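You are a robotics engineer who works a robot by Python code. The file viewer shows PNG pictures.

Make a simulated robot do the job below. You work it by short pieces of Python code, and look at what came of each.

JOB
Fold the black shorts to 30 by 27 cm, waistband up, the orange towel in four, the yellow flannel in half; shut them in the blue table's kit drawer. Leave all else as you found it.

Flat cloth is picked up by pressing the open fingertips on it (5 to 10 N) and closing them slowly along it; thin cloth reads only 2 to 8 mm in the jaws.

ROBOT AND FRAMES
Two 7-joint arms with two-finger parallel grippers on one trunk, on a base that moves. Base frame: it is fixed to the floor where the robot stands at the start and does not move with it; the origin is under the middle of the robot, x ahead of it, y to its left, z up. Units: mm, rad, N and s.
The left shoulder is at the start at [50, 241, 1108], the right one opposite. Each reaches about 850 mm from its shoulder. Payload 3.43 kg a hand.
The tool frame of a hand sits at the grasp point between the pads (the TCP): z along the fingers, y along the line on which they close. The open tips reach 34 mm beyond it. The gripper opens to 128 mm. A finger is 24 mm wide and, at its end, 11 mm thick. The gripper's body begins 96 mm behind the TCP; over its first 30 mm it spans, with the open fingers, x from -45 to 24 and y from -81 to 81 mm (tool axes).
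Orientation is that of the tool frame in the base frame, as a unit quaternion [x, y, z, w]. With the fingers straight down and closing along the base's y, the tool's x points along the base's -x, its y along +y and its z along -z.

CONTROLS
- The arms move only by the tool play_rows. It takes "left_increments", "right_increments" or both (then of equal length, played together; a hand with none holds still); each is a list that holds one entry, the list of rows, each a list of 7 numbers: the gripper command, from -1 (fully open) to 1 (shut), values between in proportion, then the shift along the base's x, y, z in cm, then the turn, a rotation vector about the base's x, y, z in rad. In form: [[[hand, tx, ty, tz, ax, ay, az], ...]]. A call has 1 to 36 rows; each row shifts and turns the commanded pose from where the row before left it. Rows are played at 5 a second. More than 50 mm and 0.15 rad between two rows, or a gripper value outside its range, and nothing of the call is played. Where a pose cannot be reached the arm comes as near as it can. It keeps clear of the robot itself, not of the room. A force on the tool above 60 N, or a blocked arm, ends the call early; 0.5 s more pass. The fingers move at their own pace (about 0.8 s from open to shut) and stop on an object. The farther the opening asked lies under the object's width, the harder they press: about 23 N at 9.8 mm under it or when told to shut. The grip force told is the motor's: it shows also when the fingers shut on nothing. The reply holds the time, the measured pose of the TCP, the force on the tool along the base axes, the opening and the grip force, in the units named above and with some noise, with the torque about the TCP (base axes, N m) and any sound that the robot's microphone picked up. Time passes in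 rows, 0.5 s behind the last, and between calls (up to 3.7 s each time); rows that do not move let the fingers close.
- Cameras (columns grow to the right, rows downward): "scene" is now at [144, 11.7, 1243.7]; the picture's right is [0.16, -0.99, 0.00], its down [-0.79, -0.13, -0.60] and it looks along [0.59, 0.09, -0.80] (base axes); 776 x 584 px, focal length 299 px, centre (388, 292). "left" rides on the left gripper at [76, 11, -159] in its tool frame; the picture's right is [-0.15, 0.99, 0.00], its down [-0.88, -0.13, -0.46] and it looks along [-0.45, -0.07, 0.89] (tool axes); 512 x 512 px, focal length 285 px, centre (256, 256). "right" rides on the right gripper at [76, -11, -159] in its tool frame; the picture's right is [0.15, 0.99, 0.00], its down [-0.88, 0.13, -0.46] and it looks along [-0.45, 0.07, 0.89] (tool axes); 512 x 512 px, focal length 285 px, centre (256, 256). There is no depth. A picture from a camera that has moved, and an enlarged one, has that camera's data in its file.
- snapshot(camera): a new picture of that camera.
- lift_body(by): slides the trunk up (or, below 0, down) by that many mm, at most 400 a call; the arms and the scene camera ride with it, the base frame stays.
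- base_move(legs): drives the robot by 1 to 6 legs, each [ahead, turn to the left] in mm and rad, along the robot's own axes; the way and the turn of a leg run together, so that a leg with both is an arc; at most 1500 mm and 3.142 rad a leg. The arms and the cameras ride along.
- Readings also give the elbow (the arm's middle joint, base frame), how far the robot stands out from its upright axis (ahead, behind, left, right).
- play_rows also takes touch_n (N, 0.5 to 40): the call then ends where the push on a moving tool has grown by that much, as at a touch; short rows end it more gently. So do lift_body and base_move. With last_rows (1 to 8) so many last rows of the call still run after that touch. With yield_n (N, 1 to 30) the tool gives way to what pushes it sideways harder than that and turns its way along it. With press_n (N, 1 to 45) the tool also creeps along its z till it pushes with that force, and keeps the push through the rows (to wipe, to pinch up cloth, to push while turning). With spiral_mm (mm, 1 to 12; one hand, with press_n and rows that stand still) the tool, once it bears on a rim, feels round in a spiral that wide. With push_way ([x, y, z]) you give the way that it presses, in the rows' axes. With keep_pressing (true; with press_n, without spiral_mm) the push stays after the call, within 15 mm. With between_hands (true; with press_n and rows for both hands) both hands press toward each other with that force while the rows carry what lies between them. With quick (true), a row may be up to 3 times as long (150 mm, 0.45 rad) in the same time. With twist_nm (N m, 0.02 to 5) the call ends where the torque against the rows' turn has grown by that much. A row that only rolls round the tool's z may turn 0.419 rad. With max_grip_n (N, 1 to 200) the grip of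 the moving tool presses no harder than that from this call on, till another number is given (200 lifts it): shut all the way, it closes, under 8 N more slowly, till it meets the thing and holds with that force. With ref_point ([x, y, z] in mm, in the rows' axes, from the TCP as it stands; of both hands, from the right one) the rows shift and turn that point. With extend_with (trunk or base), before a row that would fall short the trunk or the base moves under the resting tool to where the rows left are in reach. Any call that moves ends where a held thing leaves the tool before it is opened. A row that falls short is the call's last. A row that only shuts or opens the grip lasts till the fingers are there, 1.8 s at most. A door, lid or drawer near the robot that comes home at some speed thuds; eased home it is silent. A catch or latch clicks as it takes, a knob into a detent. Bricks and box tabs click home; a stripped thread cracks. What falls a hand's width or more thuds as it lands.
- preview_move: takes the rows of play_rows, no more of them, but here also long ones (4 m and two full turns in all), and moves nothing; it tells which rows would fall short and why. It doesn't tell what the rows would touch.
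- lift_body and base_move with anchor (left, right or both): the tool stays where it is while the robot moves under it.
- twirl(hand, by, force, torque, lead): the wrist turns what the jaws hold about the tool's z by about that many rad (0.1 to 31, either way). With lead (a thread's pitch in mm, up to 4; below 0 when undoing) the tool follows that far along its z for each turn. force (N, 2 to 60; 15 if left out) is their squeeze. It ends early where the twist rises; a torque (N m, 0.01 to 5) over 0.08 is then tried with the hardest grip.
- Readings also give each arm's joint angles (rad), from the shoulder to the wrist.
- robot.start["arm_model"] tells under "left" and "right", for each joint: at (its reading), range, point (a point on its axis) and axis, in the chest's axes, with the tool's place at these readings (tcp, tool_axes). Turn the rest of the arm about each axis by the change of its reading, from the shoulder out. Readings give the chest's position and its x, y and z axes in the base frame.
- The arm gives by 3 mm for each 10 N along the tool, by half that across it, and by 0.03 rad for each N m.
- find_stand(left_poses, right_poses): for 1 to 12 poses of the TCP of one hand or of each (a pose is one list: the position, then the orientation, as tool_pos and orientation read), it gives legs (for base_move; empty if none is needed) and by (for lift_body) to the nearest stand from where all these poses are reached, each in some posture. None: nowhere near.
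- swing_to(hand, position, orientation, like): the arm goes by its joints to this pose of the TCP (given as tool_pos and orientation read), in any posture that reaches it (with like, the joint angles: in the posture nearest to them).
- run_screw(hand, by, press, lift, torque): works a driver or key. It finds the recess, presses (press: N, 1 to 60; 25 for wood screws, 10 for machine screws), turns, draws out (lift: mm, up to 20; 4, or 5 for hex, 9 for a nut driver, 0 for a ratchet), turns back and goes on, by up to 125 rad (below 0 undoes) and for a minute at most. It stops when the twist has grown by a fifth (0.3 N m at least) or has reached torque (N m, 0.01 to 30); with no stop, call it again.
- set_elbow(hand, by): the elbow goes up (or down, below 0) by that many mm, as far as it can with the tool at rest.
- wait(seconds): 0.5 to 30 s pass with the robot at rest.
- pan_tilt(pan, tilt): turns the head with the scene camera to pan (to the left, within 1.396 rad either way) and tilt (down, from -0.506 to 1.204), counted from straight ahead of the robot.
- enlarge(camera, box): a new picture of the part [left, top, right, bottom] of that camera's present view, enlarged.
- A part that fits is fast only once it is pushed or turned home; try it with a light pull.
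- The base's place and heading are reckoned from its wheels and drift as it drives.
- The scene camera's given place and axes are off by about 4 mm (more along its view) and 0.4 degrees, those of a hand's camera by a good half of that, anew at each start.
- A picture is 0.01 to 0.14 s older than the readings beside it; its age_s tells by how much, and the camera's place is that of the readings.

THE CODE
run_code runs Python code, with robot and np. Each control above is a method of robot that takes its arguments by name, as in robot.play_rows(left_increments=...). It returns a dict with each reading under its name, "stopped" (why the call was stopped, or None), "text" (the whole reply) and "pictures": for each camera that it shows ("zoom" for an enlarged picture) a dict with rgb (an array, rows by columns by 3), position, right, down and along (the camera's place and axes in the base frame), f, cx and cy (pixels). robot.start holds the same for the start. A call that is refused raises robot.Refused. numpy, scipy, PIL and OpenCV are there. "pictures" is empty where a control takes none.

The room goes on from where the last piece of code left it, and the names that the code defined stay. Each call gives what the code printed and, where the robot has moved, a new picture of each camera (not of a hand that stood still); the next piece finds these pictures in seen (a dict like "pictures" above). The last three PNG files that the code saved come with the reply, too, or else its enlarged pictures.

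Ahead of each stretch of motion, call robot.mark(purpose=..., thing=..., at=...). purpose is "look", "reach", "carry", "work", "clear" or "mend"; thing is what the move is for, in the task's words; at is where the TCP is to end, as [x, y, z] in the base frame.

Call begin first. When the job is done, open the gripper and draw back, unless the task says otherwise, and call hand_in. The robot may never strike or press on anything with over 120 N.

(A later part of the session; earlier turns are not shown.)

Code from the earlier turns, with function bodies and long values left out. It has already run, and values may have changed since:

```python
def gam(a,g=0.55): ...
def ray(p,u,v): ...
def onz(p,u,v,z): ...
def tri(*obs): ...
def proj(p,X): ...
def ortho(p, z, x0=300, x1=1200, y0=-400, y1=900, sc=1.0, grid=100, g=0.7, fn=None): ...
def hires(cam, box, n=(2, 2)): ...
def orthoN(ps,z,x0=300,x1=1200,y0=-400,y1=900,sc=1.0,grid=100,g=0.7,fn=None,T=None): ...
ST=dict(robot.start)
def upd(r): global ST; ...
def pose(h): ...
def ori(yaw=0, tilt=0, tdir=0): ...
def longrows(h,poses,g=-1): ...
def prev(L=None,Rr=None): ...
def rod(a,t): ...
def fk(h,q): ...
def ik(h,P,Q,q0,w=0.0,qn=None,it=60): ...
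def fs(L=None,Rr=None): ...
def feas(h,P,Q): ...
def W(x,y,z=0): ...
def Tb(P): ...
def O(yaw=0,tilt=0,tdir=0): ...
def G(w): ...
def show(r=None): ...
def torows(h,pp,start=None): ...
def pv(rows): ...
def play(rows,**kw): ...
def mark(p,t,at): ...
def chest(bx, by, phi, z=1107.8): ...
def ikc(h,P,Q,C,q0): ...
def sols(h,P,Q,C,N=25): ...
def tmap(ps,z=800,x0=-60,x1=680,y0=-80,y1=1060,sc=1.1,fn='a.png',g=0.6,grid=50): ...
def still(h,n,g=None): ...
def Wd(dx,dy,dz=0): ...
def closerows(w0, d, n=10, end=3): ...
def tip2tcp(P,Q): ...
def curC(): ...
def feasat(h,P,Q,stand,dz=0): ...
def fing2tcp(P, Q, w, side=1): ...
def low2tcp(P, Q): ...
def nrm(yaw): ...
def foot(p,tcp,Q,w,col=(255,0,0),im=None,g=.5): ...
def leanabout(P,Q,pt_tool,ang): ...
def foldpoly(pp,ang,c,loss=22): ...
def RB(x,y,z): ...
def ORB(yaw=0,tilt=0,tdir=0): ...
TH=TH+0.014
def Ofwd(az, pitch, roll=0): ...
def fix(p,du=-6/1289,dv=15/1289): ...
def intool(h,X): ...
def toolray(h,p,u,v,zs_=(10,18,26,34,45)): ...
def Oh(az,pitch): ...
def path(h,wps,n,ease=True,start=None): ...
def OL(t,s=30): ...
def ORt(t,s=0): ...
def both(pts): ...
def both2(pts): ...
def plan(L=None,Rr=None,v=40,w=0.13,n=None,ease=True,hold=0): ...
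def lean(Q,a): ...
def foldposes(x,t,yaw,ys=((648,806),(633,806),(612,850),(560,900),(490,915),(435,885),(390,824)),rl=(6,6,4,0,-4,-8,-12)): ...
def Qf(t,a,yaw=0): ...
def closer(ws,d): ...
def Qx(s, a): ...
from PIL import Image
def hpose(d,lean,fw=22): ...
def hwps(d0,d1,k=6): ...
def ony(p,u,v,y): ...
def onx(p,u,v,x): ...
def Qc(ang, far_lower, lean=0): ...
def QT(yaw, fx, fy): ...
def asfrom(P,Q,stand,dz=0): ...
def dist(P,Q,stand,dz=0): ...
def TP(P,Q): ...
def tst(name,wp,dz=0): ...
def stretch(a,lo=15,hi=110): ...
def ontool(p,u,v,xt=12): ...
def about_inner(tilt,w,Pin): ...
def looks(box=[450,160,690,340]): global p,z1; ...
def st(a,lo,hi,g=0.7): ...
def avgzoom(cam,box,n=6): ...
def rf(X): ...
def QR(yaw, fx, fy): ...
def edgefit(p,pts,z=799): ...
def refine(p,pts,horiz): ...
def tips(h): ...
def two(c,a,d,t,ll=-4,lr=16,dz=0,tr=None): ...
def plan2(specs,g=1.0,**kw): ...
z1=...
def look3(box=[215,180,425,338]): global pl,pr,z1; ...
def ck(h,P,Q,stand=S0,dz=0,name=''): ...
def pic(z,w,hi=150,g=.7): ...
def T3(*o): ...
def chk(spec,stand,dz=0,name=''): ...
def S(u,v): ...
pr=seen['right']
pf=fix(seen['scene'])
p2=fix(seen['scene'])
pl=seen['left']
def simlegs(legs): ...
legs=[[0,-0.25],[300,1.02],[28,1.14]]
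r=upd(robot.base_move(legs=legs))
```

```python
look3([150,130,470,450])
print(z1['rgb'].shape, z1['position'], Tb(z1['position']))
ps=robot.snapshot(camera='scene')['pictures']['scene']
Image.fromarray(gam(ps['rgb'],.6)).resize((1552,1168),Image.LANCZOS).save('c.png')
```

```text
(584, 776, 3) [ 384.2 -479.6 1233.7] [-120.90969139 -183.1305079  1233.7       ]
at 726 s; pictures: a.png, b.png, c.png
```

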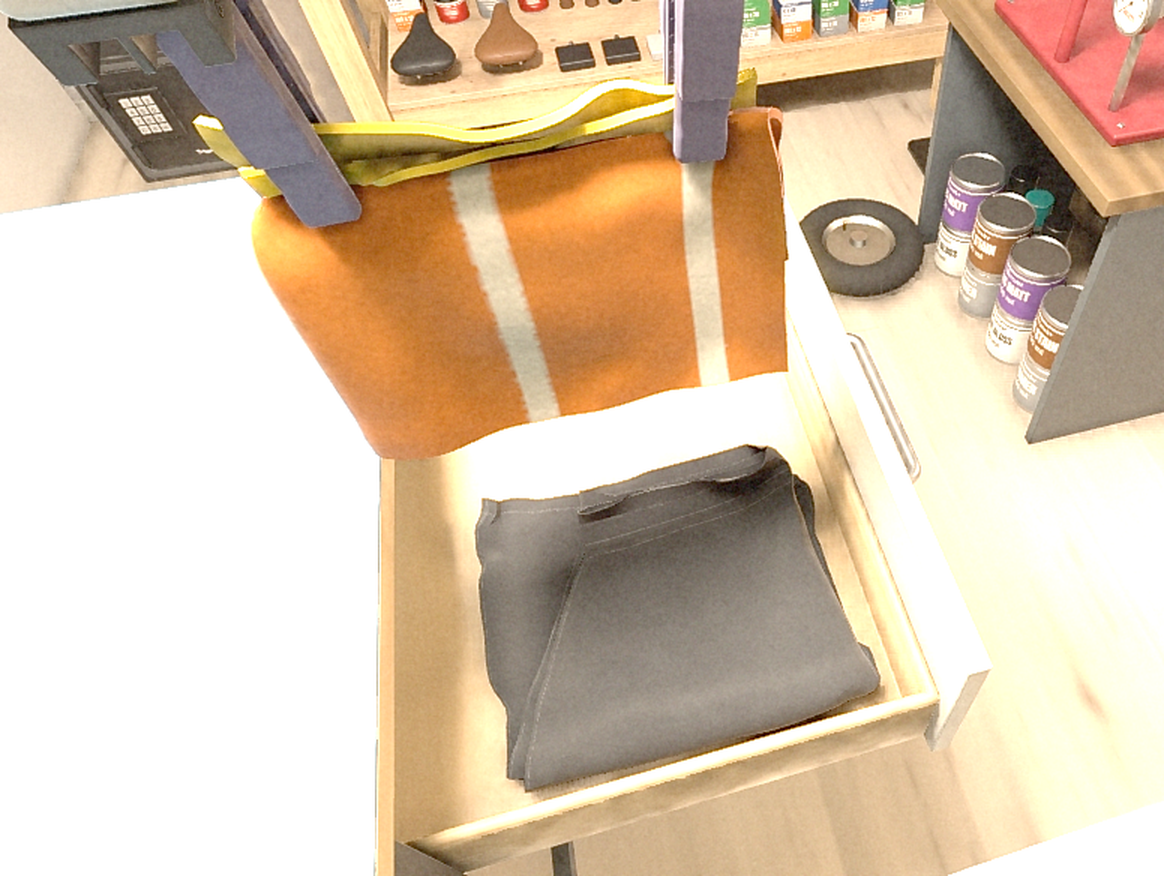

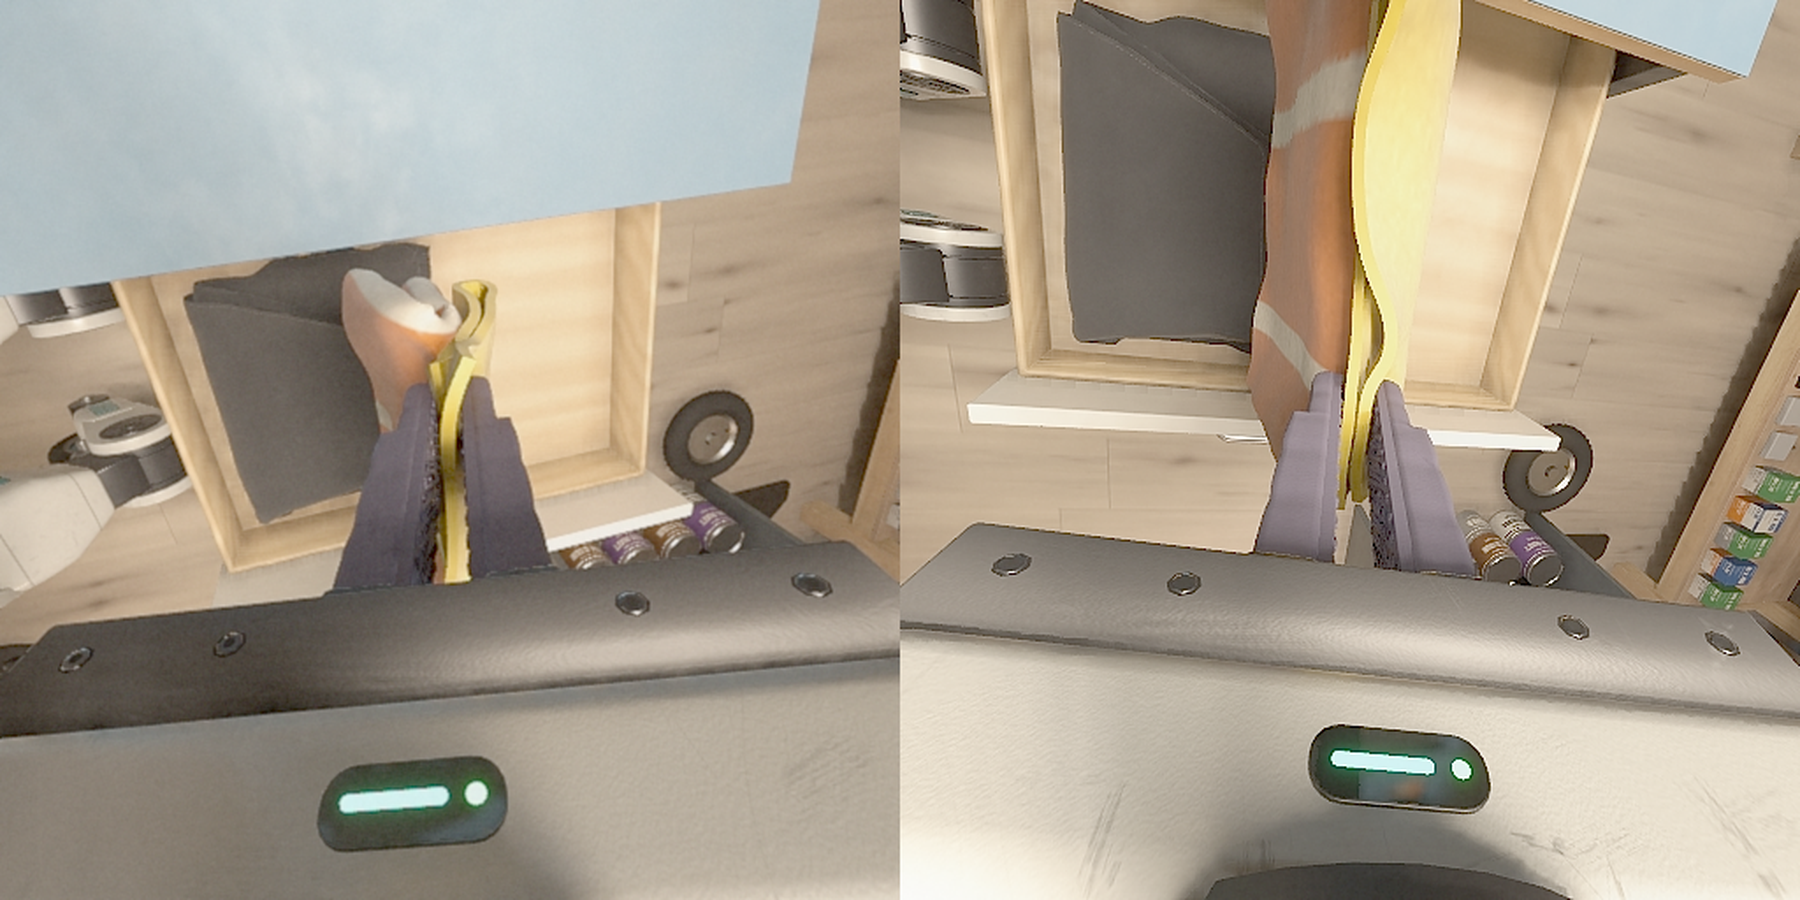

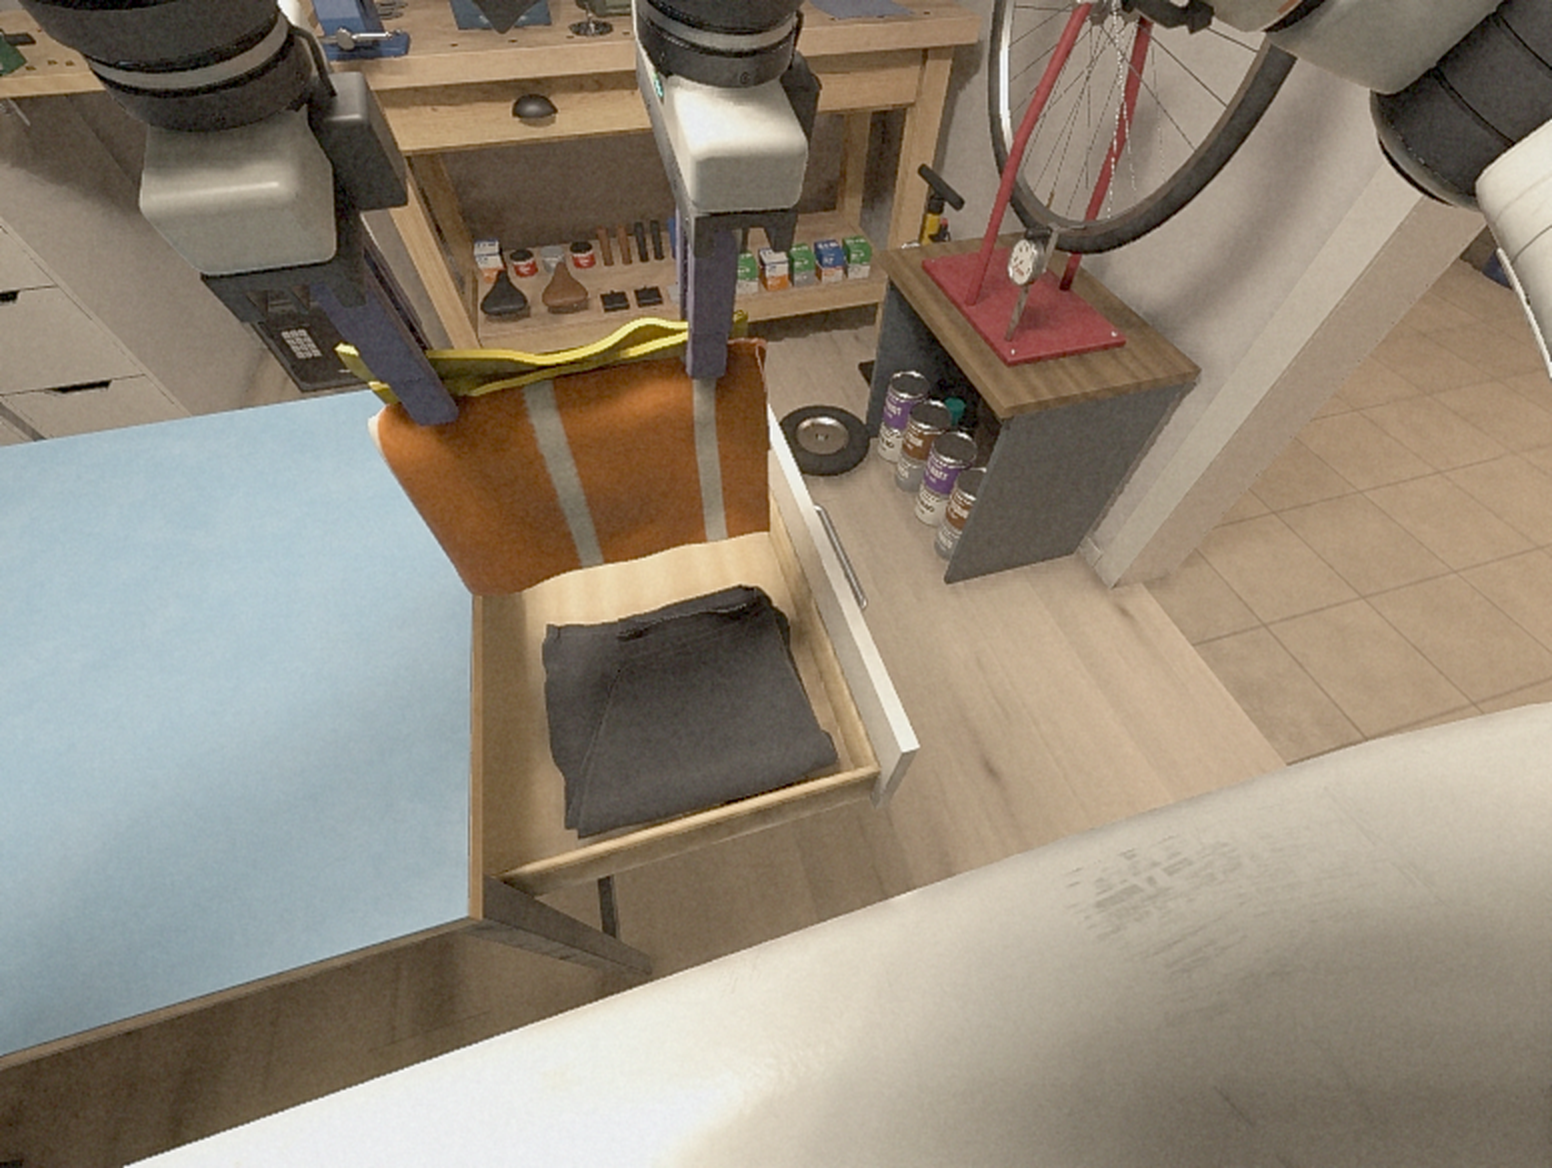

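```python
pf=fix(ps)
for nm,(u,v,z) in dict(tcorner=(470,917,799),tedge=(472,600,799),tfar=(370,391,799),pan_in=(903,752,767),pan_out=(919,748,767),pan_far_in=(770,410,767),rim_c=(866,768,688),rim_n=(520,876,688),sh1=(548,625,628),sh2=(755,587,640),sh3=(620,622,640),h1=(865,605,679),h2=(820,510,679)).items():
    print(nm,Tb(onz(pf,u/2,v/2,z)).round(),Tb(onz(ps,u/2,v/2,z)).round())
k=512/900
for nm,(u,v,z) in dict(tcorner_far=(790,182,799),tedge=(115,280,799),rim_far_out=(661,204,688),rim_far_out2=(646,472,688),floor_far=(613,210,618),floor_far2=(610,450,618),pan_far=(690,505,767),sh1=(428,245,628),rim_near_out=(222,572,688)).items():
    print('L',nm,Tb(onz(pl,u*k,v*k,z)).round())
for nm,(u,v,z) in dict(tcorner_far=(1747,76,799),rim_far_out=(1614,55,688),rim_far_out2=(1515,408,688),floor_far2=(1484,385,618),floor_far=(1570,40,618),pan_far_in=(1559,437,767),pan_far_out=(1557,449,767),pan_near_in=(968,404,767),pan_near_out=(970,420,767),rim_near_out=(1020,373,688),floor_near=(1050,347,618)).items():
    print('R',nm,Tb(onz(pr,(u-900)*k,v*k,z)).round())
print(tips('left'),tips('right'))
zl=robot.enlarge(camera='left',box=[170,130,320,280])['pictures']['zoom'];zs=robot.enlarge(camera='scene',box=[160,150,280,240])['pictures']['zoom']
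Image.fromarray(gam(zl['rgb'],.6)).resize((900,900),Image.LANCZOS).save('a.png');Image.fromarray(gam(zs['rgb'],.6)).save('b.png')
```

```text
tcorner [-12. -14. 799.] [-17. -10. 799.]
tedge [245. -18. 799.] [238. -14. 799.]
tfar [591.  94. 799.] [578.  95. 799.]
pan_in [  15. -334.  767.] [  10. -330.  767.]
pan_out [  14. -348.  767.] [   9. -343.  767.]
pan_far_in [ 460. -358.  767.] [ 448. -350.  767.]
rim_c [  34. -321.  688.] [  29. -316.  688.]
rim_n [ 35. -11. 688.] [ 29.  -6. 688.]
sh1 [324. -39. 628.] [315. -34. 628.]
sh2 [ 297. -288.  640.] [ 288. -282.  640.]
sh3 [ 295. -123.  640.] [ 286. -118.  640.]
h1 [ 209. -392.  679.] [ 201. -386.  679.]
h2 [ 361. -393.  679.] [ 350. -386.  679.]
L tcorner_far [589. -23. 799.]
L tedge [ 72. -13. 799.]
L rim_far_out [546. -31. 688.]
L rim_far_out2 [ 543. -343.  688.]
L floor_far [533. -34. 618.]
L floor_far2 [ 531. -341.  618.]
L pan_far [ 548. -348.  767.]
L sh1 [314. -37. 628.]
L rim_near_out [  17. -331.  688.]
R tcorner_far [585. -22. 799.]
R rim_far_out [542.   8. 688.]
R rim_far_out2 [ 543. -338.  688.]
R floor_far2 [ 537. -331.  618.]
R floor_far [536.  36. 618.]
R pan_far_in [ 549. -342.  767.]
R pan_far_out [ 552. -356.  767.]
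R pan_near_in [  16. -336.  767.]
R pan_near_out [  16. -349.  767.]
R rim_near_out [  28. -333.  688.]
R floor_near [  35. -325.  618.]
[[248.6, -71.5, 995.4], [239.1, -71.6, 993.0]] [[249.9, -244.0, 995.7], [238.2, -244.0, 992.8]]
at 726 s; pictures: a.png, b.png
```

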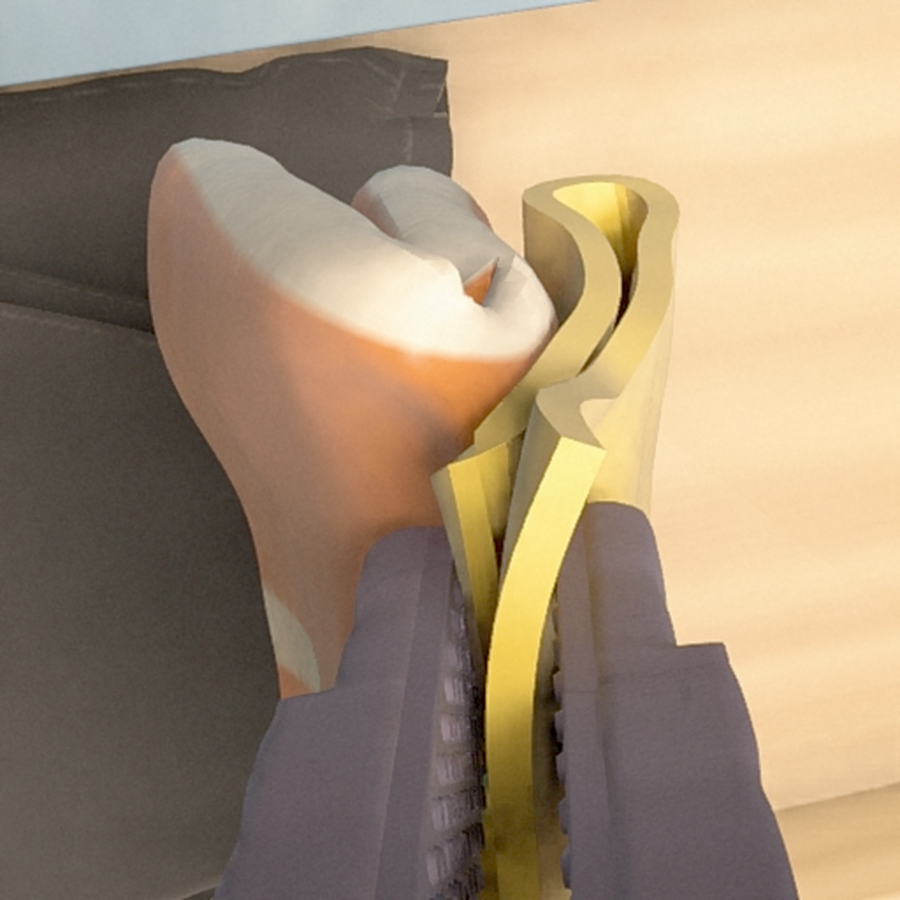

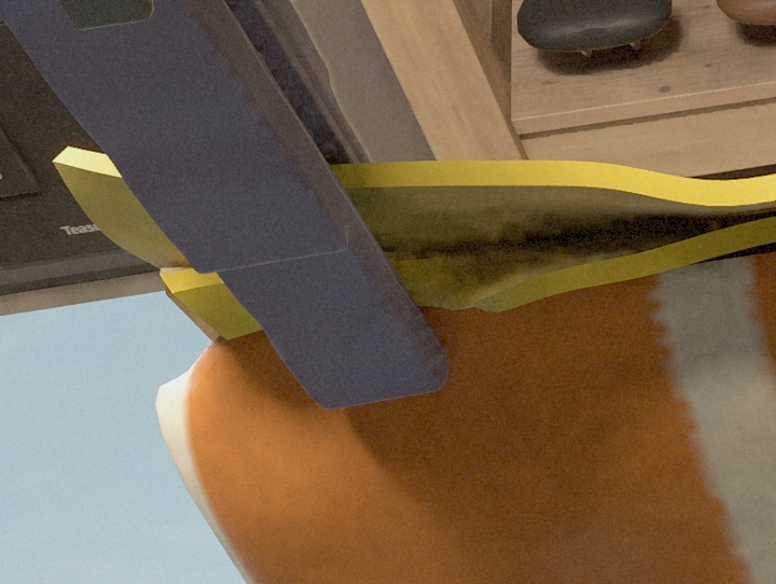

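```python
def onx(p,u,v,x):
    o,d=ray(p,u,v);oT=Tb(o);dT=Tb(o+d)-oT;return oT+dT*(x-oT[0])/dT[0]
for nm,(u,v) in dict(tr=(767,343),br=(770,531),bl=(475,592),tl=(370,425),bm=(600,566),flr=(746,315),fll=(338,350)).items():
    print(nm,[onx(pf,u/2,v/2,x).round().tolist() for x in(225,245)])
for nm,(u,v) in dict(near_tip=(190,145),far_tip=(410,170),fl=(600,185)).items():
    print(nm,[Tb(onz(zl,u*zl['rgb'].shape[1]/900,v*zl['rgb'].shape[0]/900,z)).round().tolist() for z in(850,880)])
cy=-186;A=-0.8
K=dict(ll=0,lr=0)
specs=[((370,cy+12,950),A,173,20,K),((480,cy,870),A,173,30,K),((508,cy,800),A,173,38,K)]
rows=plan2(specs,v=32);pv(rows)
for s in [((508,cy,775),A,173,40),((450,cy,745),A,173,36),((390,cy,695),A,173,24),((352,cy,650),A,173,14)]:
    L_,R_=two(*s,**K);print(s[0],prev(L=[L_],Rr=[R_])['text'][:250])
```

```text
tr [[225.0, -285.0, 1010.0], [245.0, -291.0, 997.0]]
br [[225.0, -286.0, 822.0], [245.0, -292.0, 799.0]]
bl [[225.0, -32.0, 831.0], [245.0, -24.0, 808.0]]
tl [[225.0, -38.0, 1001.0], [245.0, -29.0, 988.0]]
bm [[225.0, -134.0, 828.0], [245.0, -131.0, 805.0]]
flr [[225.0, -272.0, 1031.0], [245.0, -277.0, 1020.0]]
fll [[225.0, -46.0, 1049.0], [245.0, -38.0, 1038.0]]
near_tip [[223.0, -28.0, 850.0], [222.0, -25.0, 880.0]]
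far_tip [[263.0, -39.0, 850.0], [258.0, -35.0, 880.0]]
fl [[299.0, -48.0, 850.0], [291.0, -43.0, 880.0]]
preview 15 rows: every row is in reach
(508, -186, 775) every row is in reach
(450, -186, 745) every row is in reach
(390, -186, 695) every row is in reach
(352, -186, 650) every row is in reach
at 726 s; pictures: scene
```

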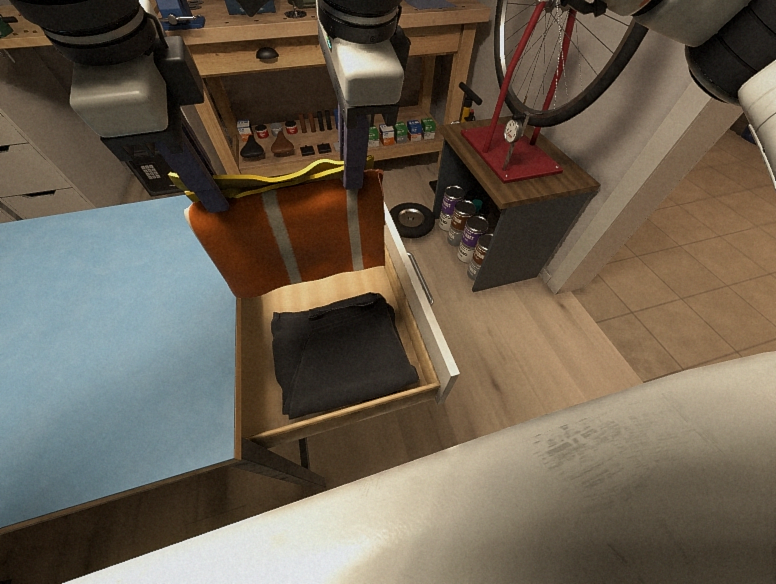

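```python
specs=[((365,cy+8,955),A,173,18,K),((455,cy,868),A,173,24,K),((488,cy,817),A,173,30,K),((497,cy,790),A,173,34,K)]
rows=plan2(specs,v=30);pv(rows)
mark('carry','towel and flannel into the drawer',two(*specs[-1][:4],**K)[1][0])
r=play(rows);show(r)
look3([210,150,420,308])
```

```text
preview 16 rows: every row is in reach
left T [479.1 -99.9 818.1] z [ 0.56 -0.   -0.83] y [ 0.83 -0.01  0.56] w 9.6 F [1.9, 0.7, -0.3] gf 22.5 q [ 1.42  0.   -1.56  0.63  1.07 -0.99 -0.81]
right T [ 476.6 -272.3  818.1] z [ 0.56 -0.01 -0.83] y [ 0.83 -0.    0.56] w 11.5 F [-2.3, -0.7, -2.1] gf 15.1 q [ 1.46  0.16 -1.69  0.8  -1.98  0.96 -0.75]
base T [-262. -163.] 0.1 chest z 1099.8 t 729.5 stopped None
  > left joints allow a turn about the tool's z of: [2.269, -4.014]
  > right joints allow a turn about the tool's z of: [4.014, -2.269]
  > stops so far: 4, the hardest at 71 N
at 731 s; pictures: scene, right, left, a.png, b.png
```

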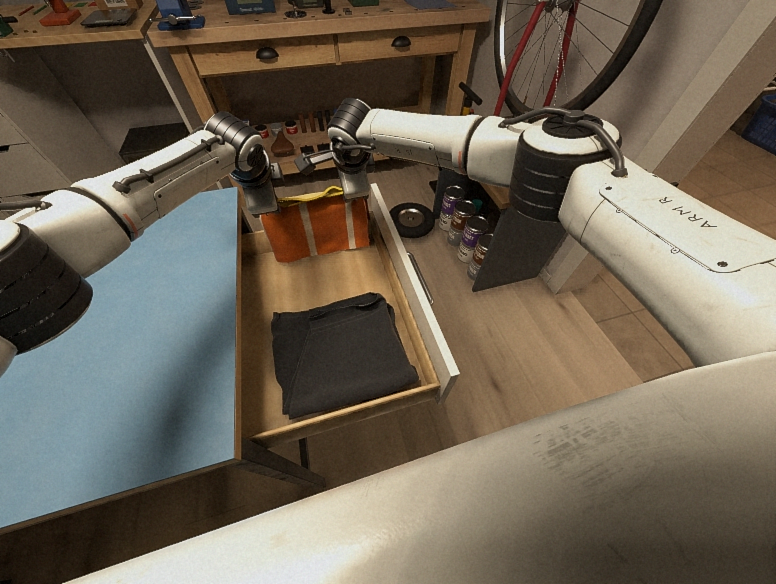

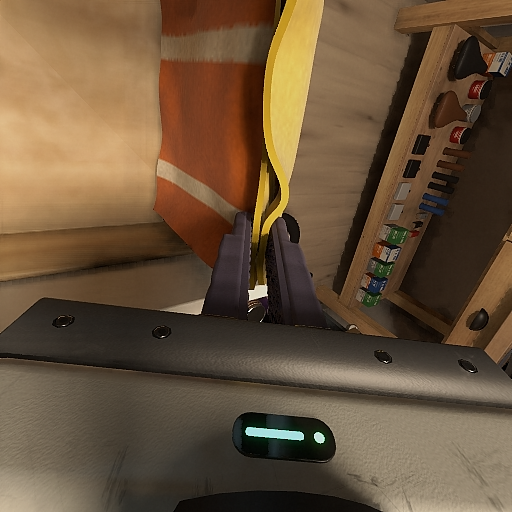

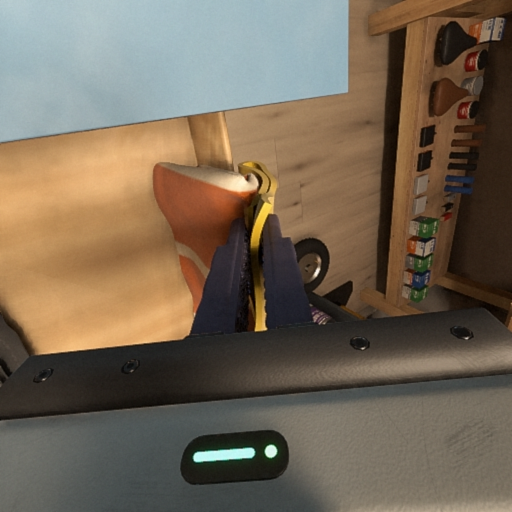

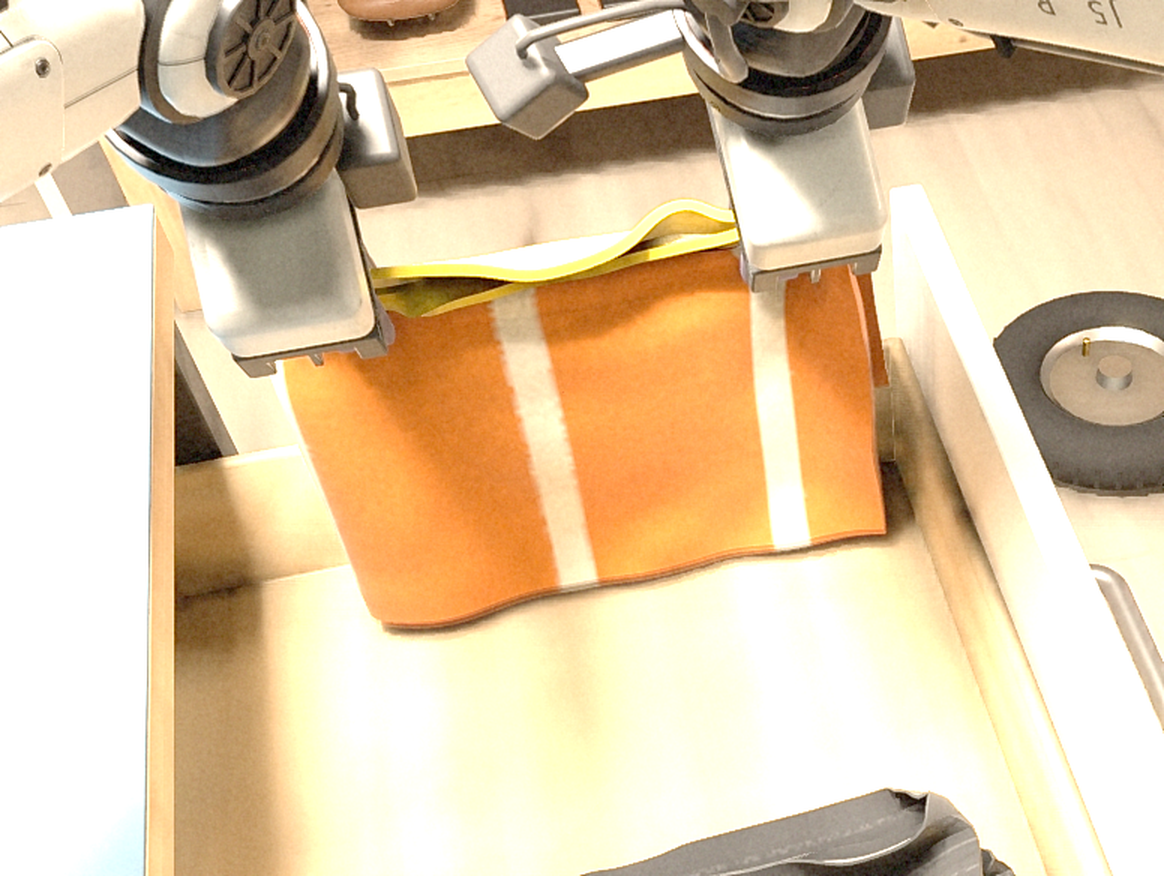

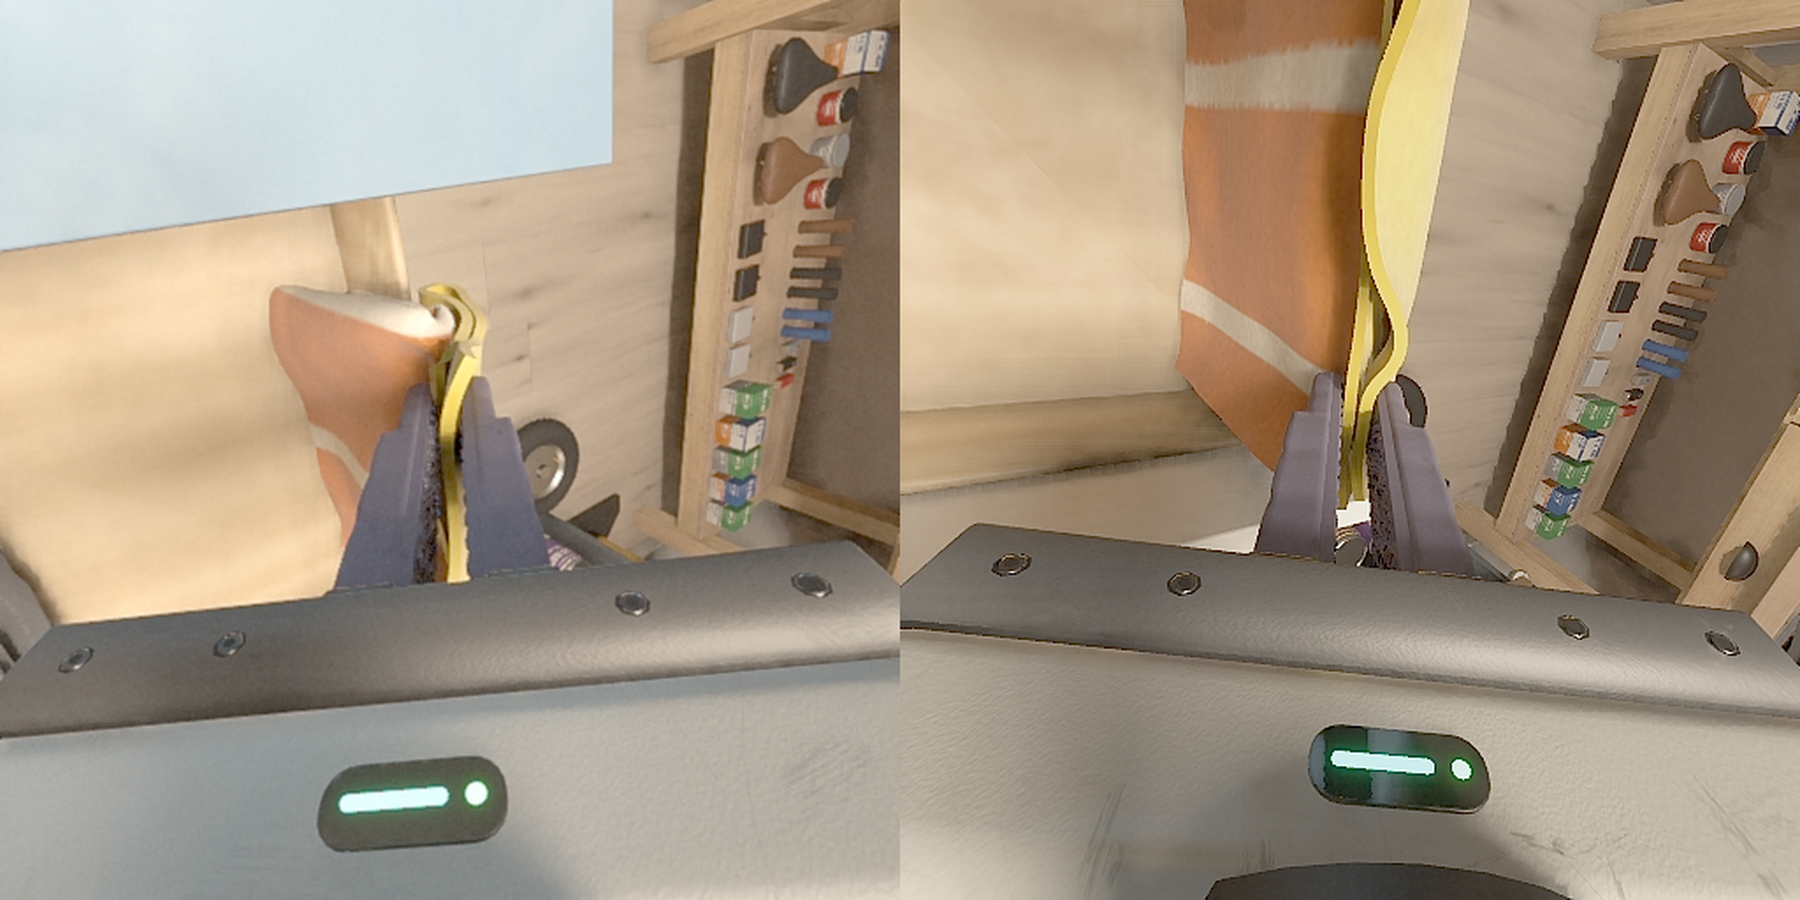

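```python
zf=fix(z1);ka=776/1164;kb=512/900
def tr2(a,p,b):
    o1,d1=ray(zf,a[0]*ka,a[1]*ka);o2,d2=ray(p,b[0]*kb,b[1]*kb)
    s=np.linalg.lstsq(np.array([d1,-d2]).T,o2-o1,rcond=None)[0];P1=o1+s[0]*d1;P2=o2+s[1]*d2
    return Tb((P1+P2)/2).round(),round(np.linalg.norm(P1-P2),1)
print(tr2((383,622),pl,(280,287)),tr2((885,532),pr,(275,368)),tr2((793,548),pr,(281,295)),tr2((578,585),pr,(285,85)),tr2((578,585),pl,(313,436)))
for nm,(u,v,z) in dict(far_floor=(330,207,618),far_floor2=(348,288,618),rim=(394,197,688)).items(): print(nm,Tb(onz(pl,u*kb,v*kb,z)).round())
for nm,(u,v,z) in dict(front_floor=(0,410,618),front_floor2=(285,388,618),rimo=(0,492,688)).items(): print(nm,Tb(onz(pr,u*kb,v*kb,z)).round())
```

```text
(array([490., -61., 620.]), np.float64(6.1)) (array([ 474., -315.,  625.]), np.float64(2.2)) (array([ 479., -268.,  623.]), np.float64(1.5)) (array([ 480., -159.,  629.]), np.float64(1.1)) (array([ 479., -159.,  628.]), np.float64(2.7))
far_floor [535. -18. 618.]
far_floor2 [534. -69. 618.]
rim [545. -20. 688.]
front_floor [ 332. -330.  618.]
front_floor2 [ 482. -331.  618.]
rimo [ 334. -339.  688.]
at 731 s; pictures: none, as the robot has not moved
```

```python
mark('carry','towel and flannel laid in the drawer',two((340,cy,650),A,173,14,**K)[1][0])
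r1=plan2([((530,cy,792),A,173,40,K)],n=4,hold=2)
pv(r1);r=play(r1)
specs=[((495,cy+0.5,785),A,173,41,K),((450,cy+1,774),A,173,41,K),((408,cy+1.5,750),A,173,38,K),((378,cy+2,717),A,173,31,K)]
rows=plan2(specs,v=18);pv(rows)
r=play(rows);show(r)
look3([210,150,420,308])
```

```text
preview 6 rows: every row is in reach
preview 13 rows: every row is in reach
left T [362.5 -98.1 746.3] z [ 0.52 -0.01 -0.86] y [ 0.86 -0.01  0.52] w 9.1 F [2.7, -0.6, -0.2] gf 22.7 q [ 1.36  0.28 -1.74  1.31  0.89 -1.07 -0.31]
right T [ 359.9 -270.7  746.5] z [ 0.52 -0.   -0.86] y [ 0.86 -0.01  0.52] w 11.5 F [-0.6, 0.6, -2.1] gf 13.6 q [ 1.42  0.39 -1.83  1.4  -2.22  1.02 -0.27]
base T [-262. -163.] -0.0 chest z 1099.6 t 735.4 stopped None
  > left joints allow a turn about the tool's z of: [2.967, -4.189]
  > right joints allow a turn about the tool's z of: [3.84, -2.967]
  > stops so far: 4, the hardest at 71 N
at 736 s; pictures: scene, right, left, a.png, b.png
```

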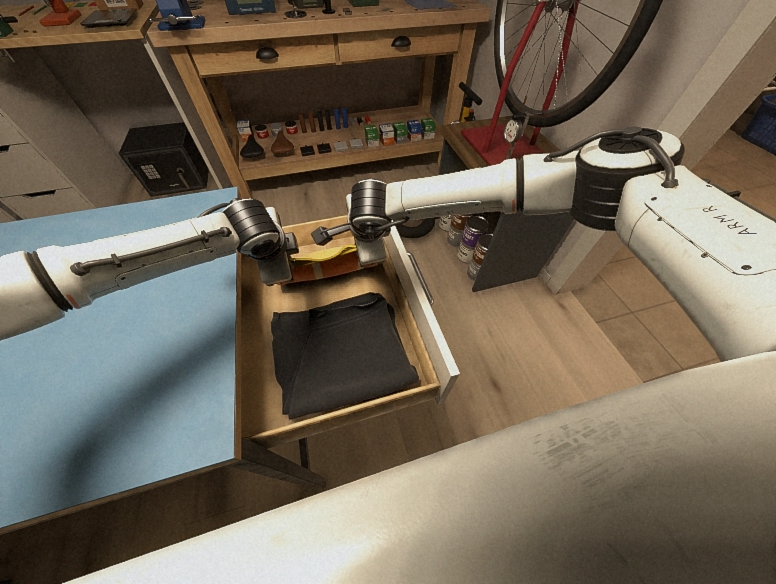

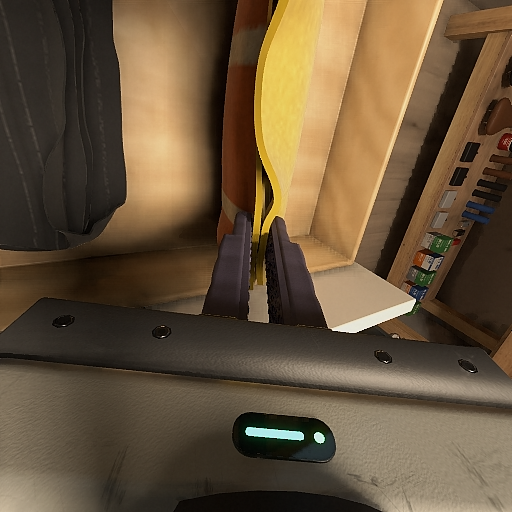

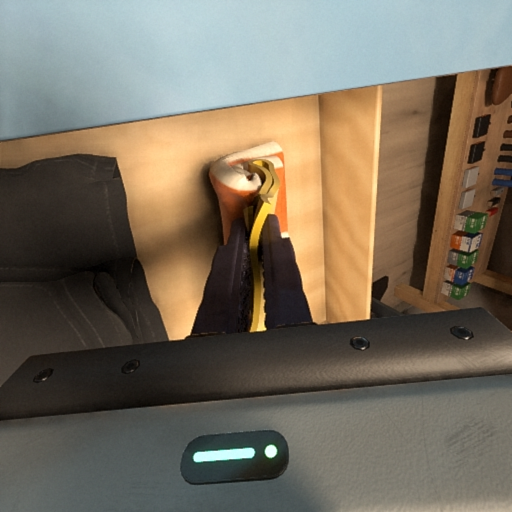

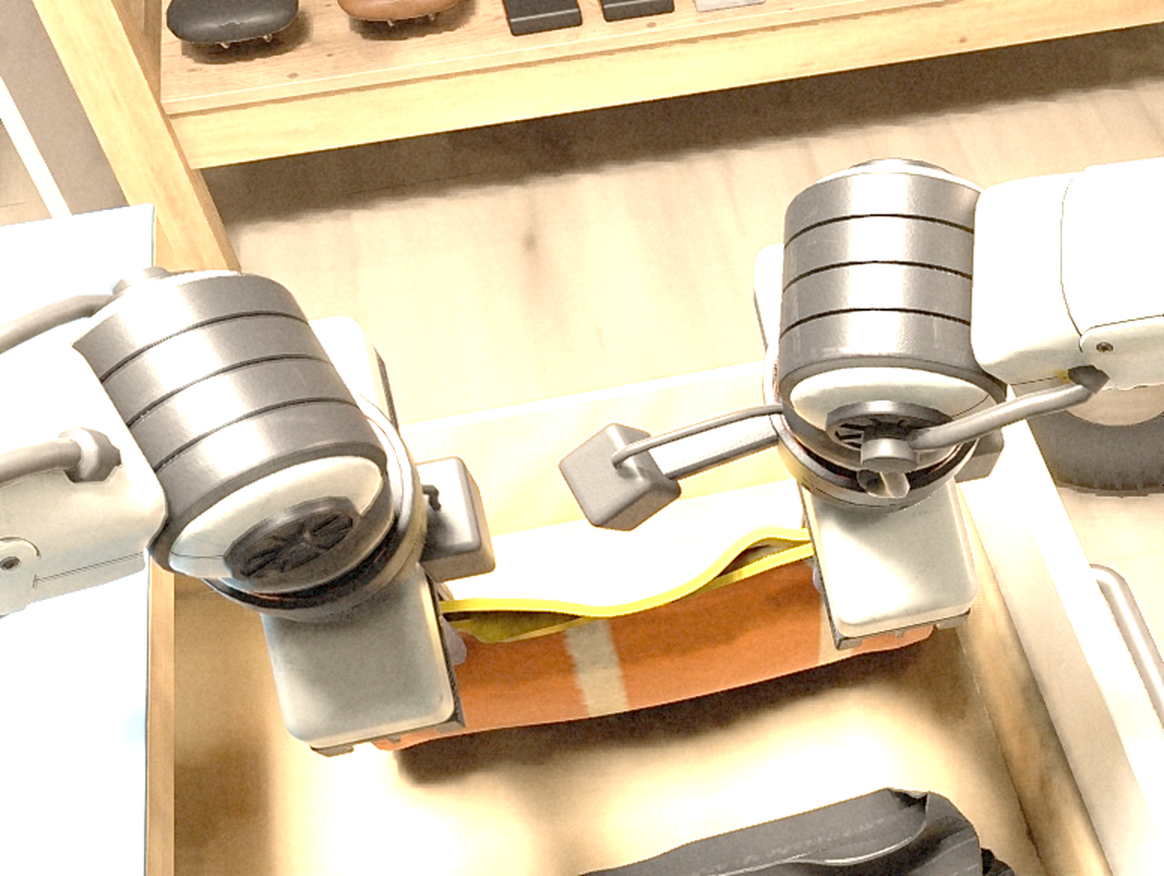

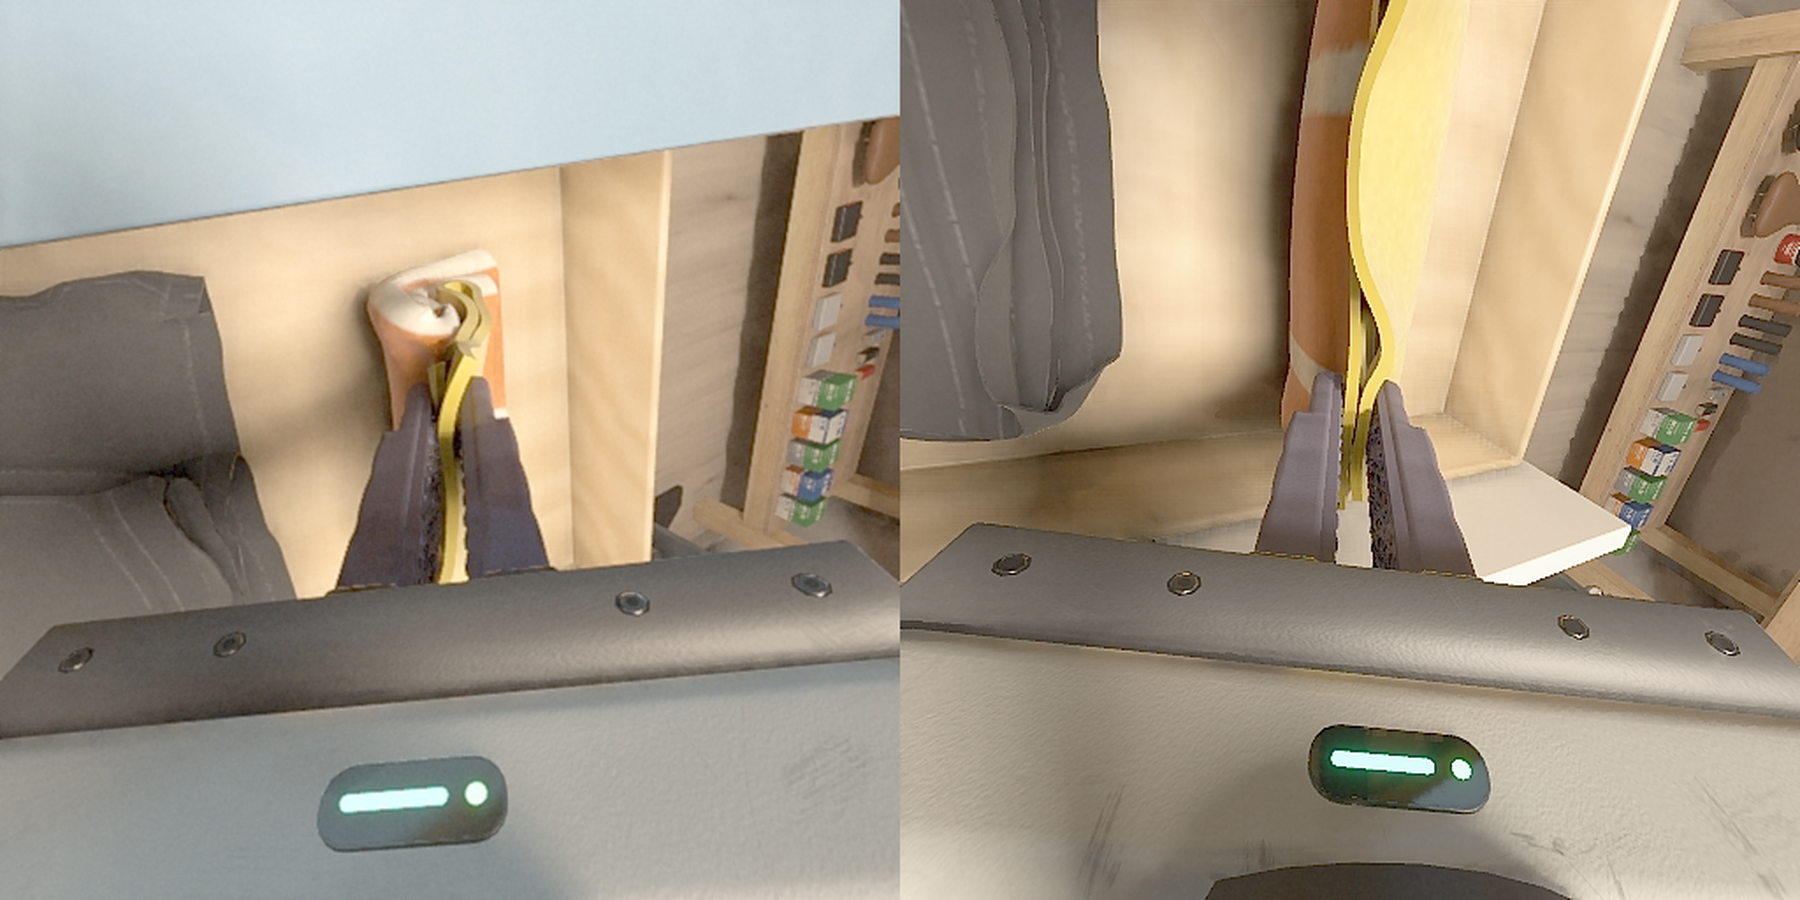

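```python
for nm,(u,v,z) in dict(far=(497,265,625),far2=(508,410,625),wall=(562,168,618),sh=(205,278,625),sh2=(245,460,628),sh3=(295,595,628)).items(): print(nm,Tb(onz(pl,u*kb,v*kb,z)).round())
for nm,(u,v,z) in dict(sh=(198,0,628),sh2=(222,350,628),wall=(547,415,618)).items(): print(nm,Tb(onz(pr,u*kb,v*kb,z)).round())
zl=robot.enlarge(camera='left',box=[170,120,320,270])['pictures']['zoom']
Image.fromarray(gam(zl['rgb'],.6)).resize((900,900),Image.LANCZOS).save('a.png')
```

```text
far [476. -66. 625.]
far2 [ 472. -161.  625.]
wall [537. -20. 618.]
sh [315. -38. 625.]
sh2 [ 302. -127.  628.]
sh3 [ 300. -222.  628.]
sh [ 305. -145.  628.]
sh2 [ 305. -274.  628.]
wall [ 537. -337.  618.]
at 736 s; pictures: a.png
```

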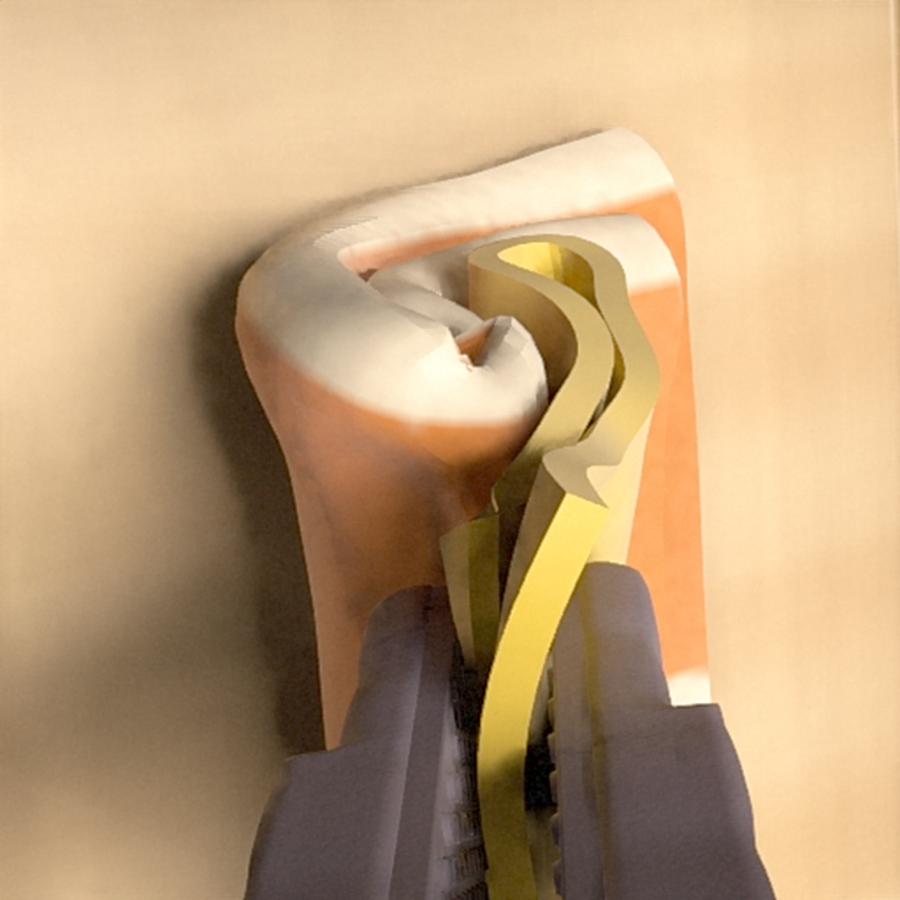

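```python
specs=[((350,cy+2,688),A,173,25,K),((329,cy+2,653),A,173,20,K)]
rows=plan2(specs,v=15);pv(rows)
mark('carry','towel and flannel laid in the drawer',two(*specs[-1][:4],**K)[1][0])
r=play(rows);show(r)
look3([210,170,420,328])
```

```text
preview 7 rows: every row is in reach
left T [319.2 -97.3 685.5] z [ 0.34 -0.   -0.94] y [ 0.94 -0.01  0.34] w 8.9 F [2.8, 0.7, 2.8] gf 23.3 q [ 1.27  0.25 -1.74  1.24  1.02 -1.09 -0.4 ]
right T [ 316.4 -270.2  685.4] z [ 0.34 -0.01 -0.94] y [ 0.94 -0.01  0.34] w 10.1 F [-1.9, 1.0, -0.2] gf 23.4 q [ 1.33  0.37 -1.83  1.33 -2.08  1.03 -0.37]
base T [-262. -163.] 0.1 chest z 1099.6 t 737.7 stopped None
  > left joints allow a turn about the tool's z of: [2.618, -4.189]
  > right joints allow a turn about the tool's z of: [3.84, -2.793]
  > stops so far: 4, the hardest at 71 N
at 738 s; pictures: scene, right, left, a.png, b.png
```

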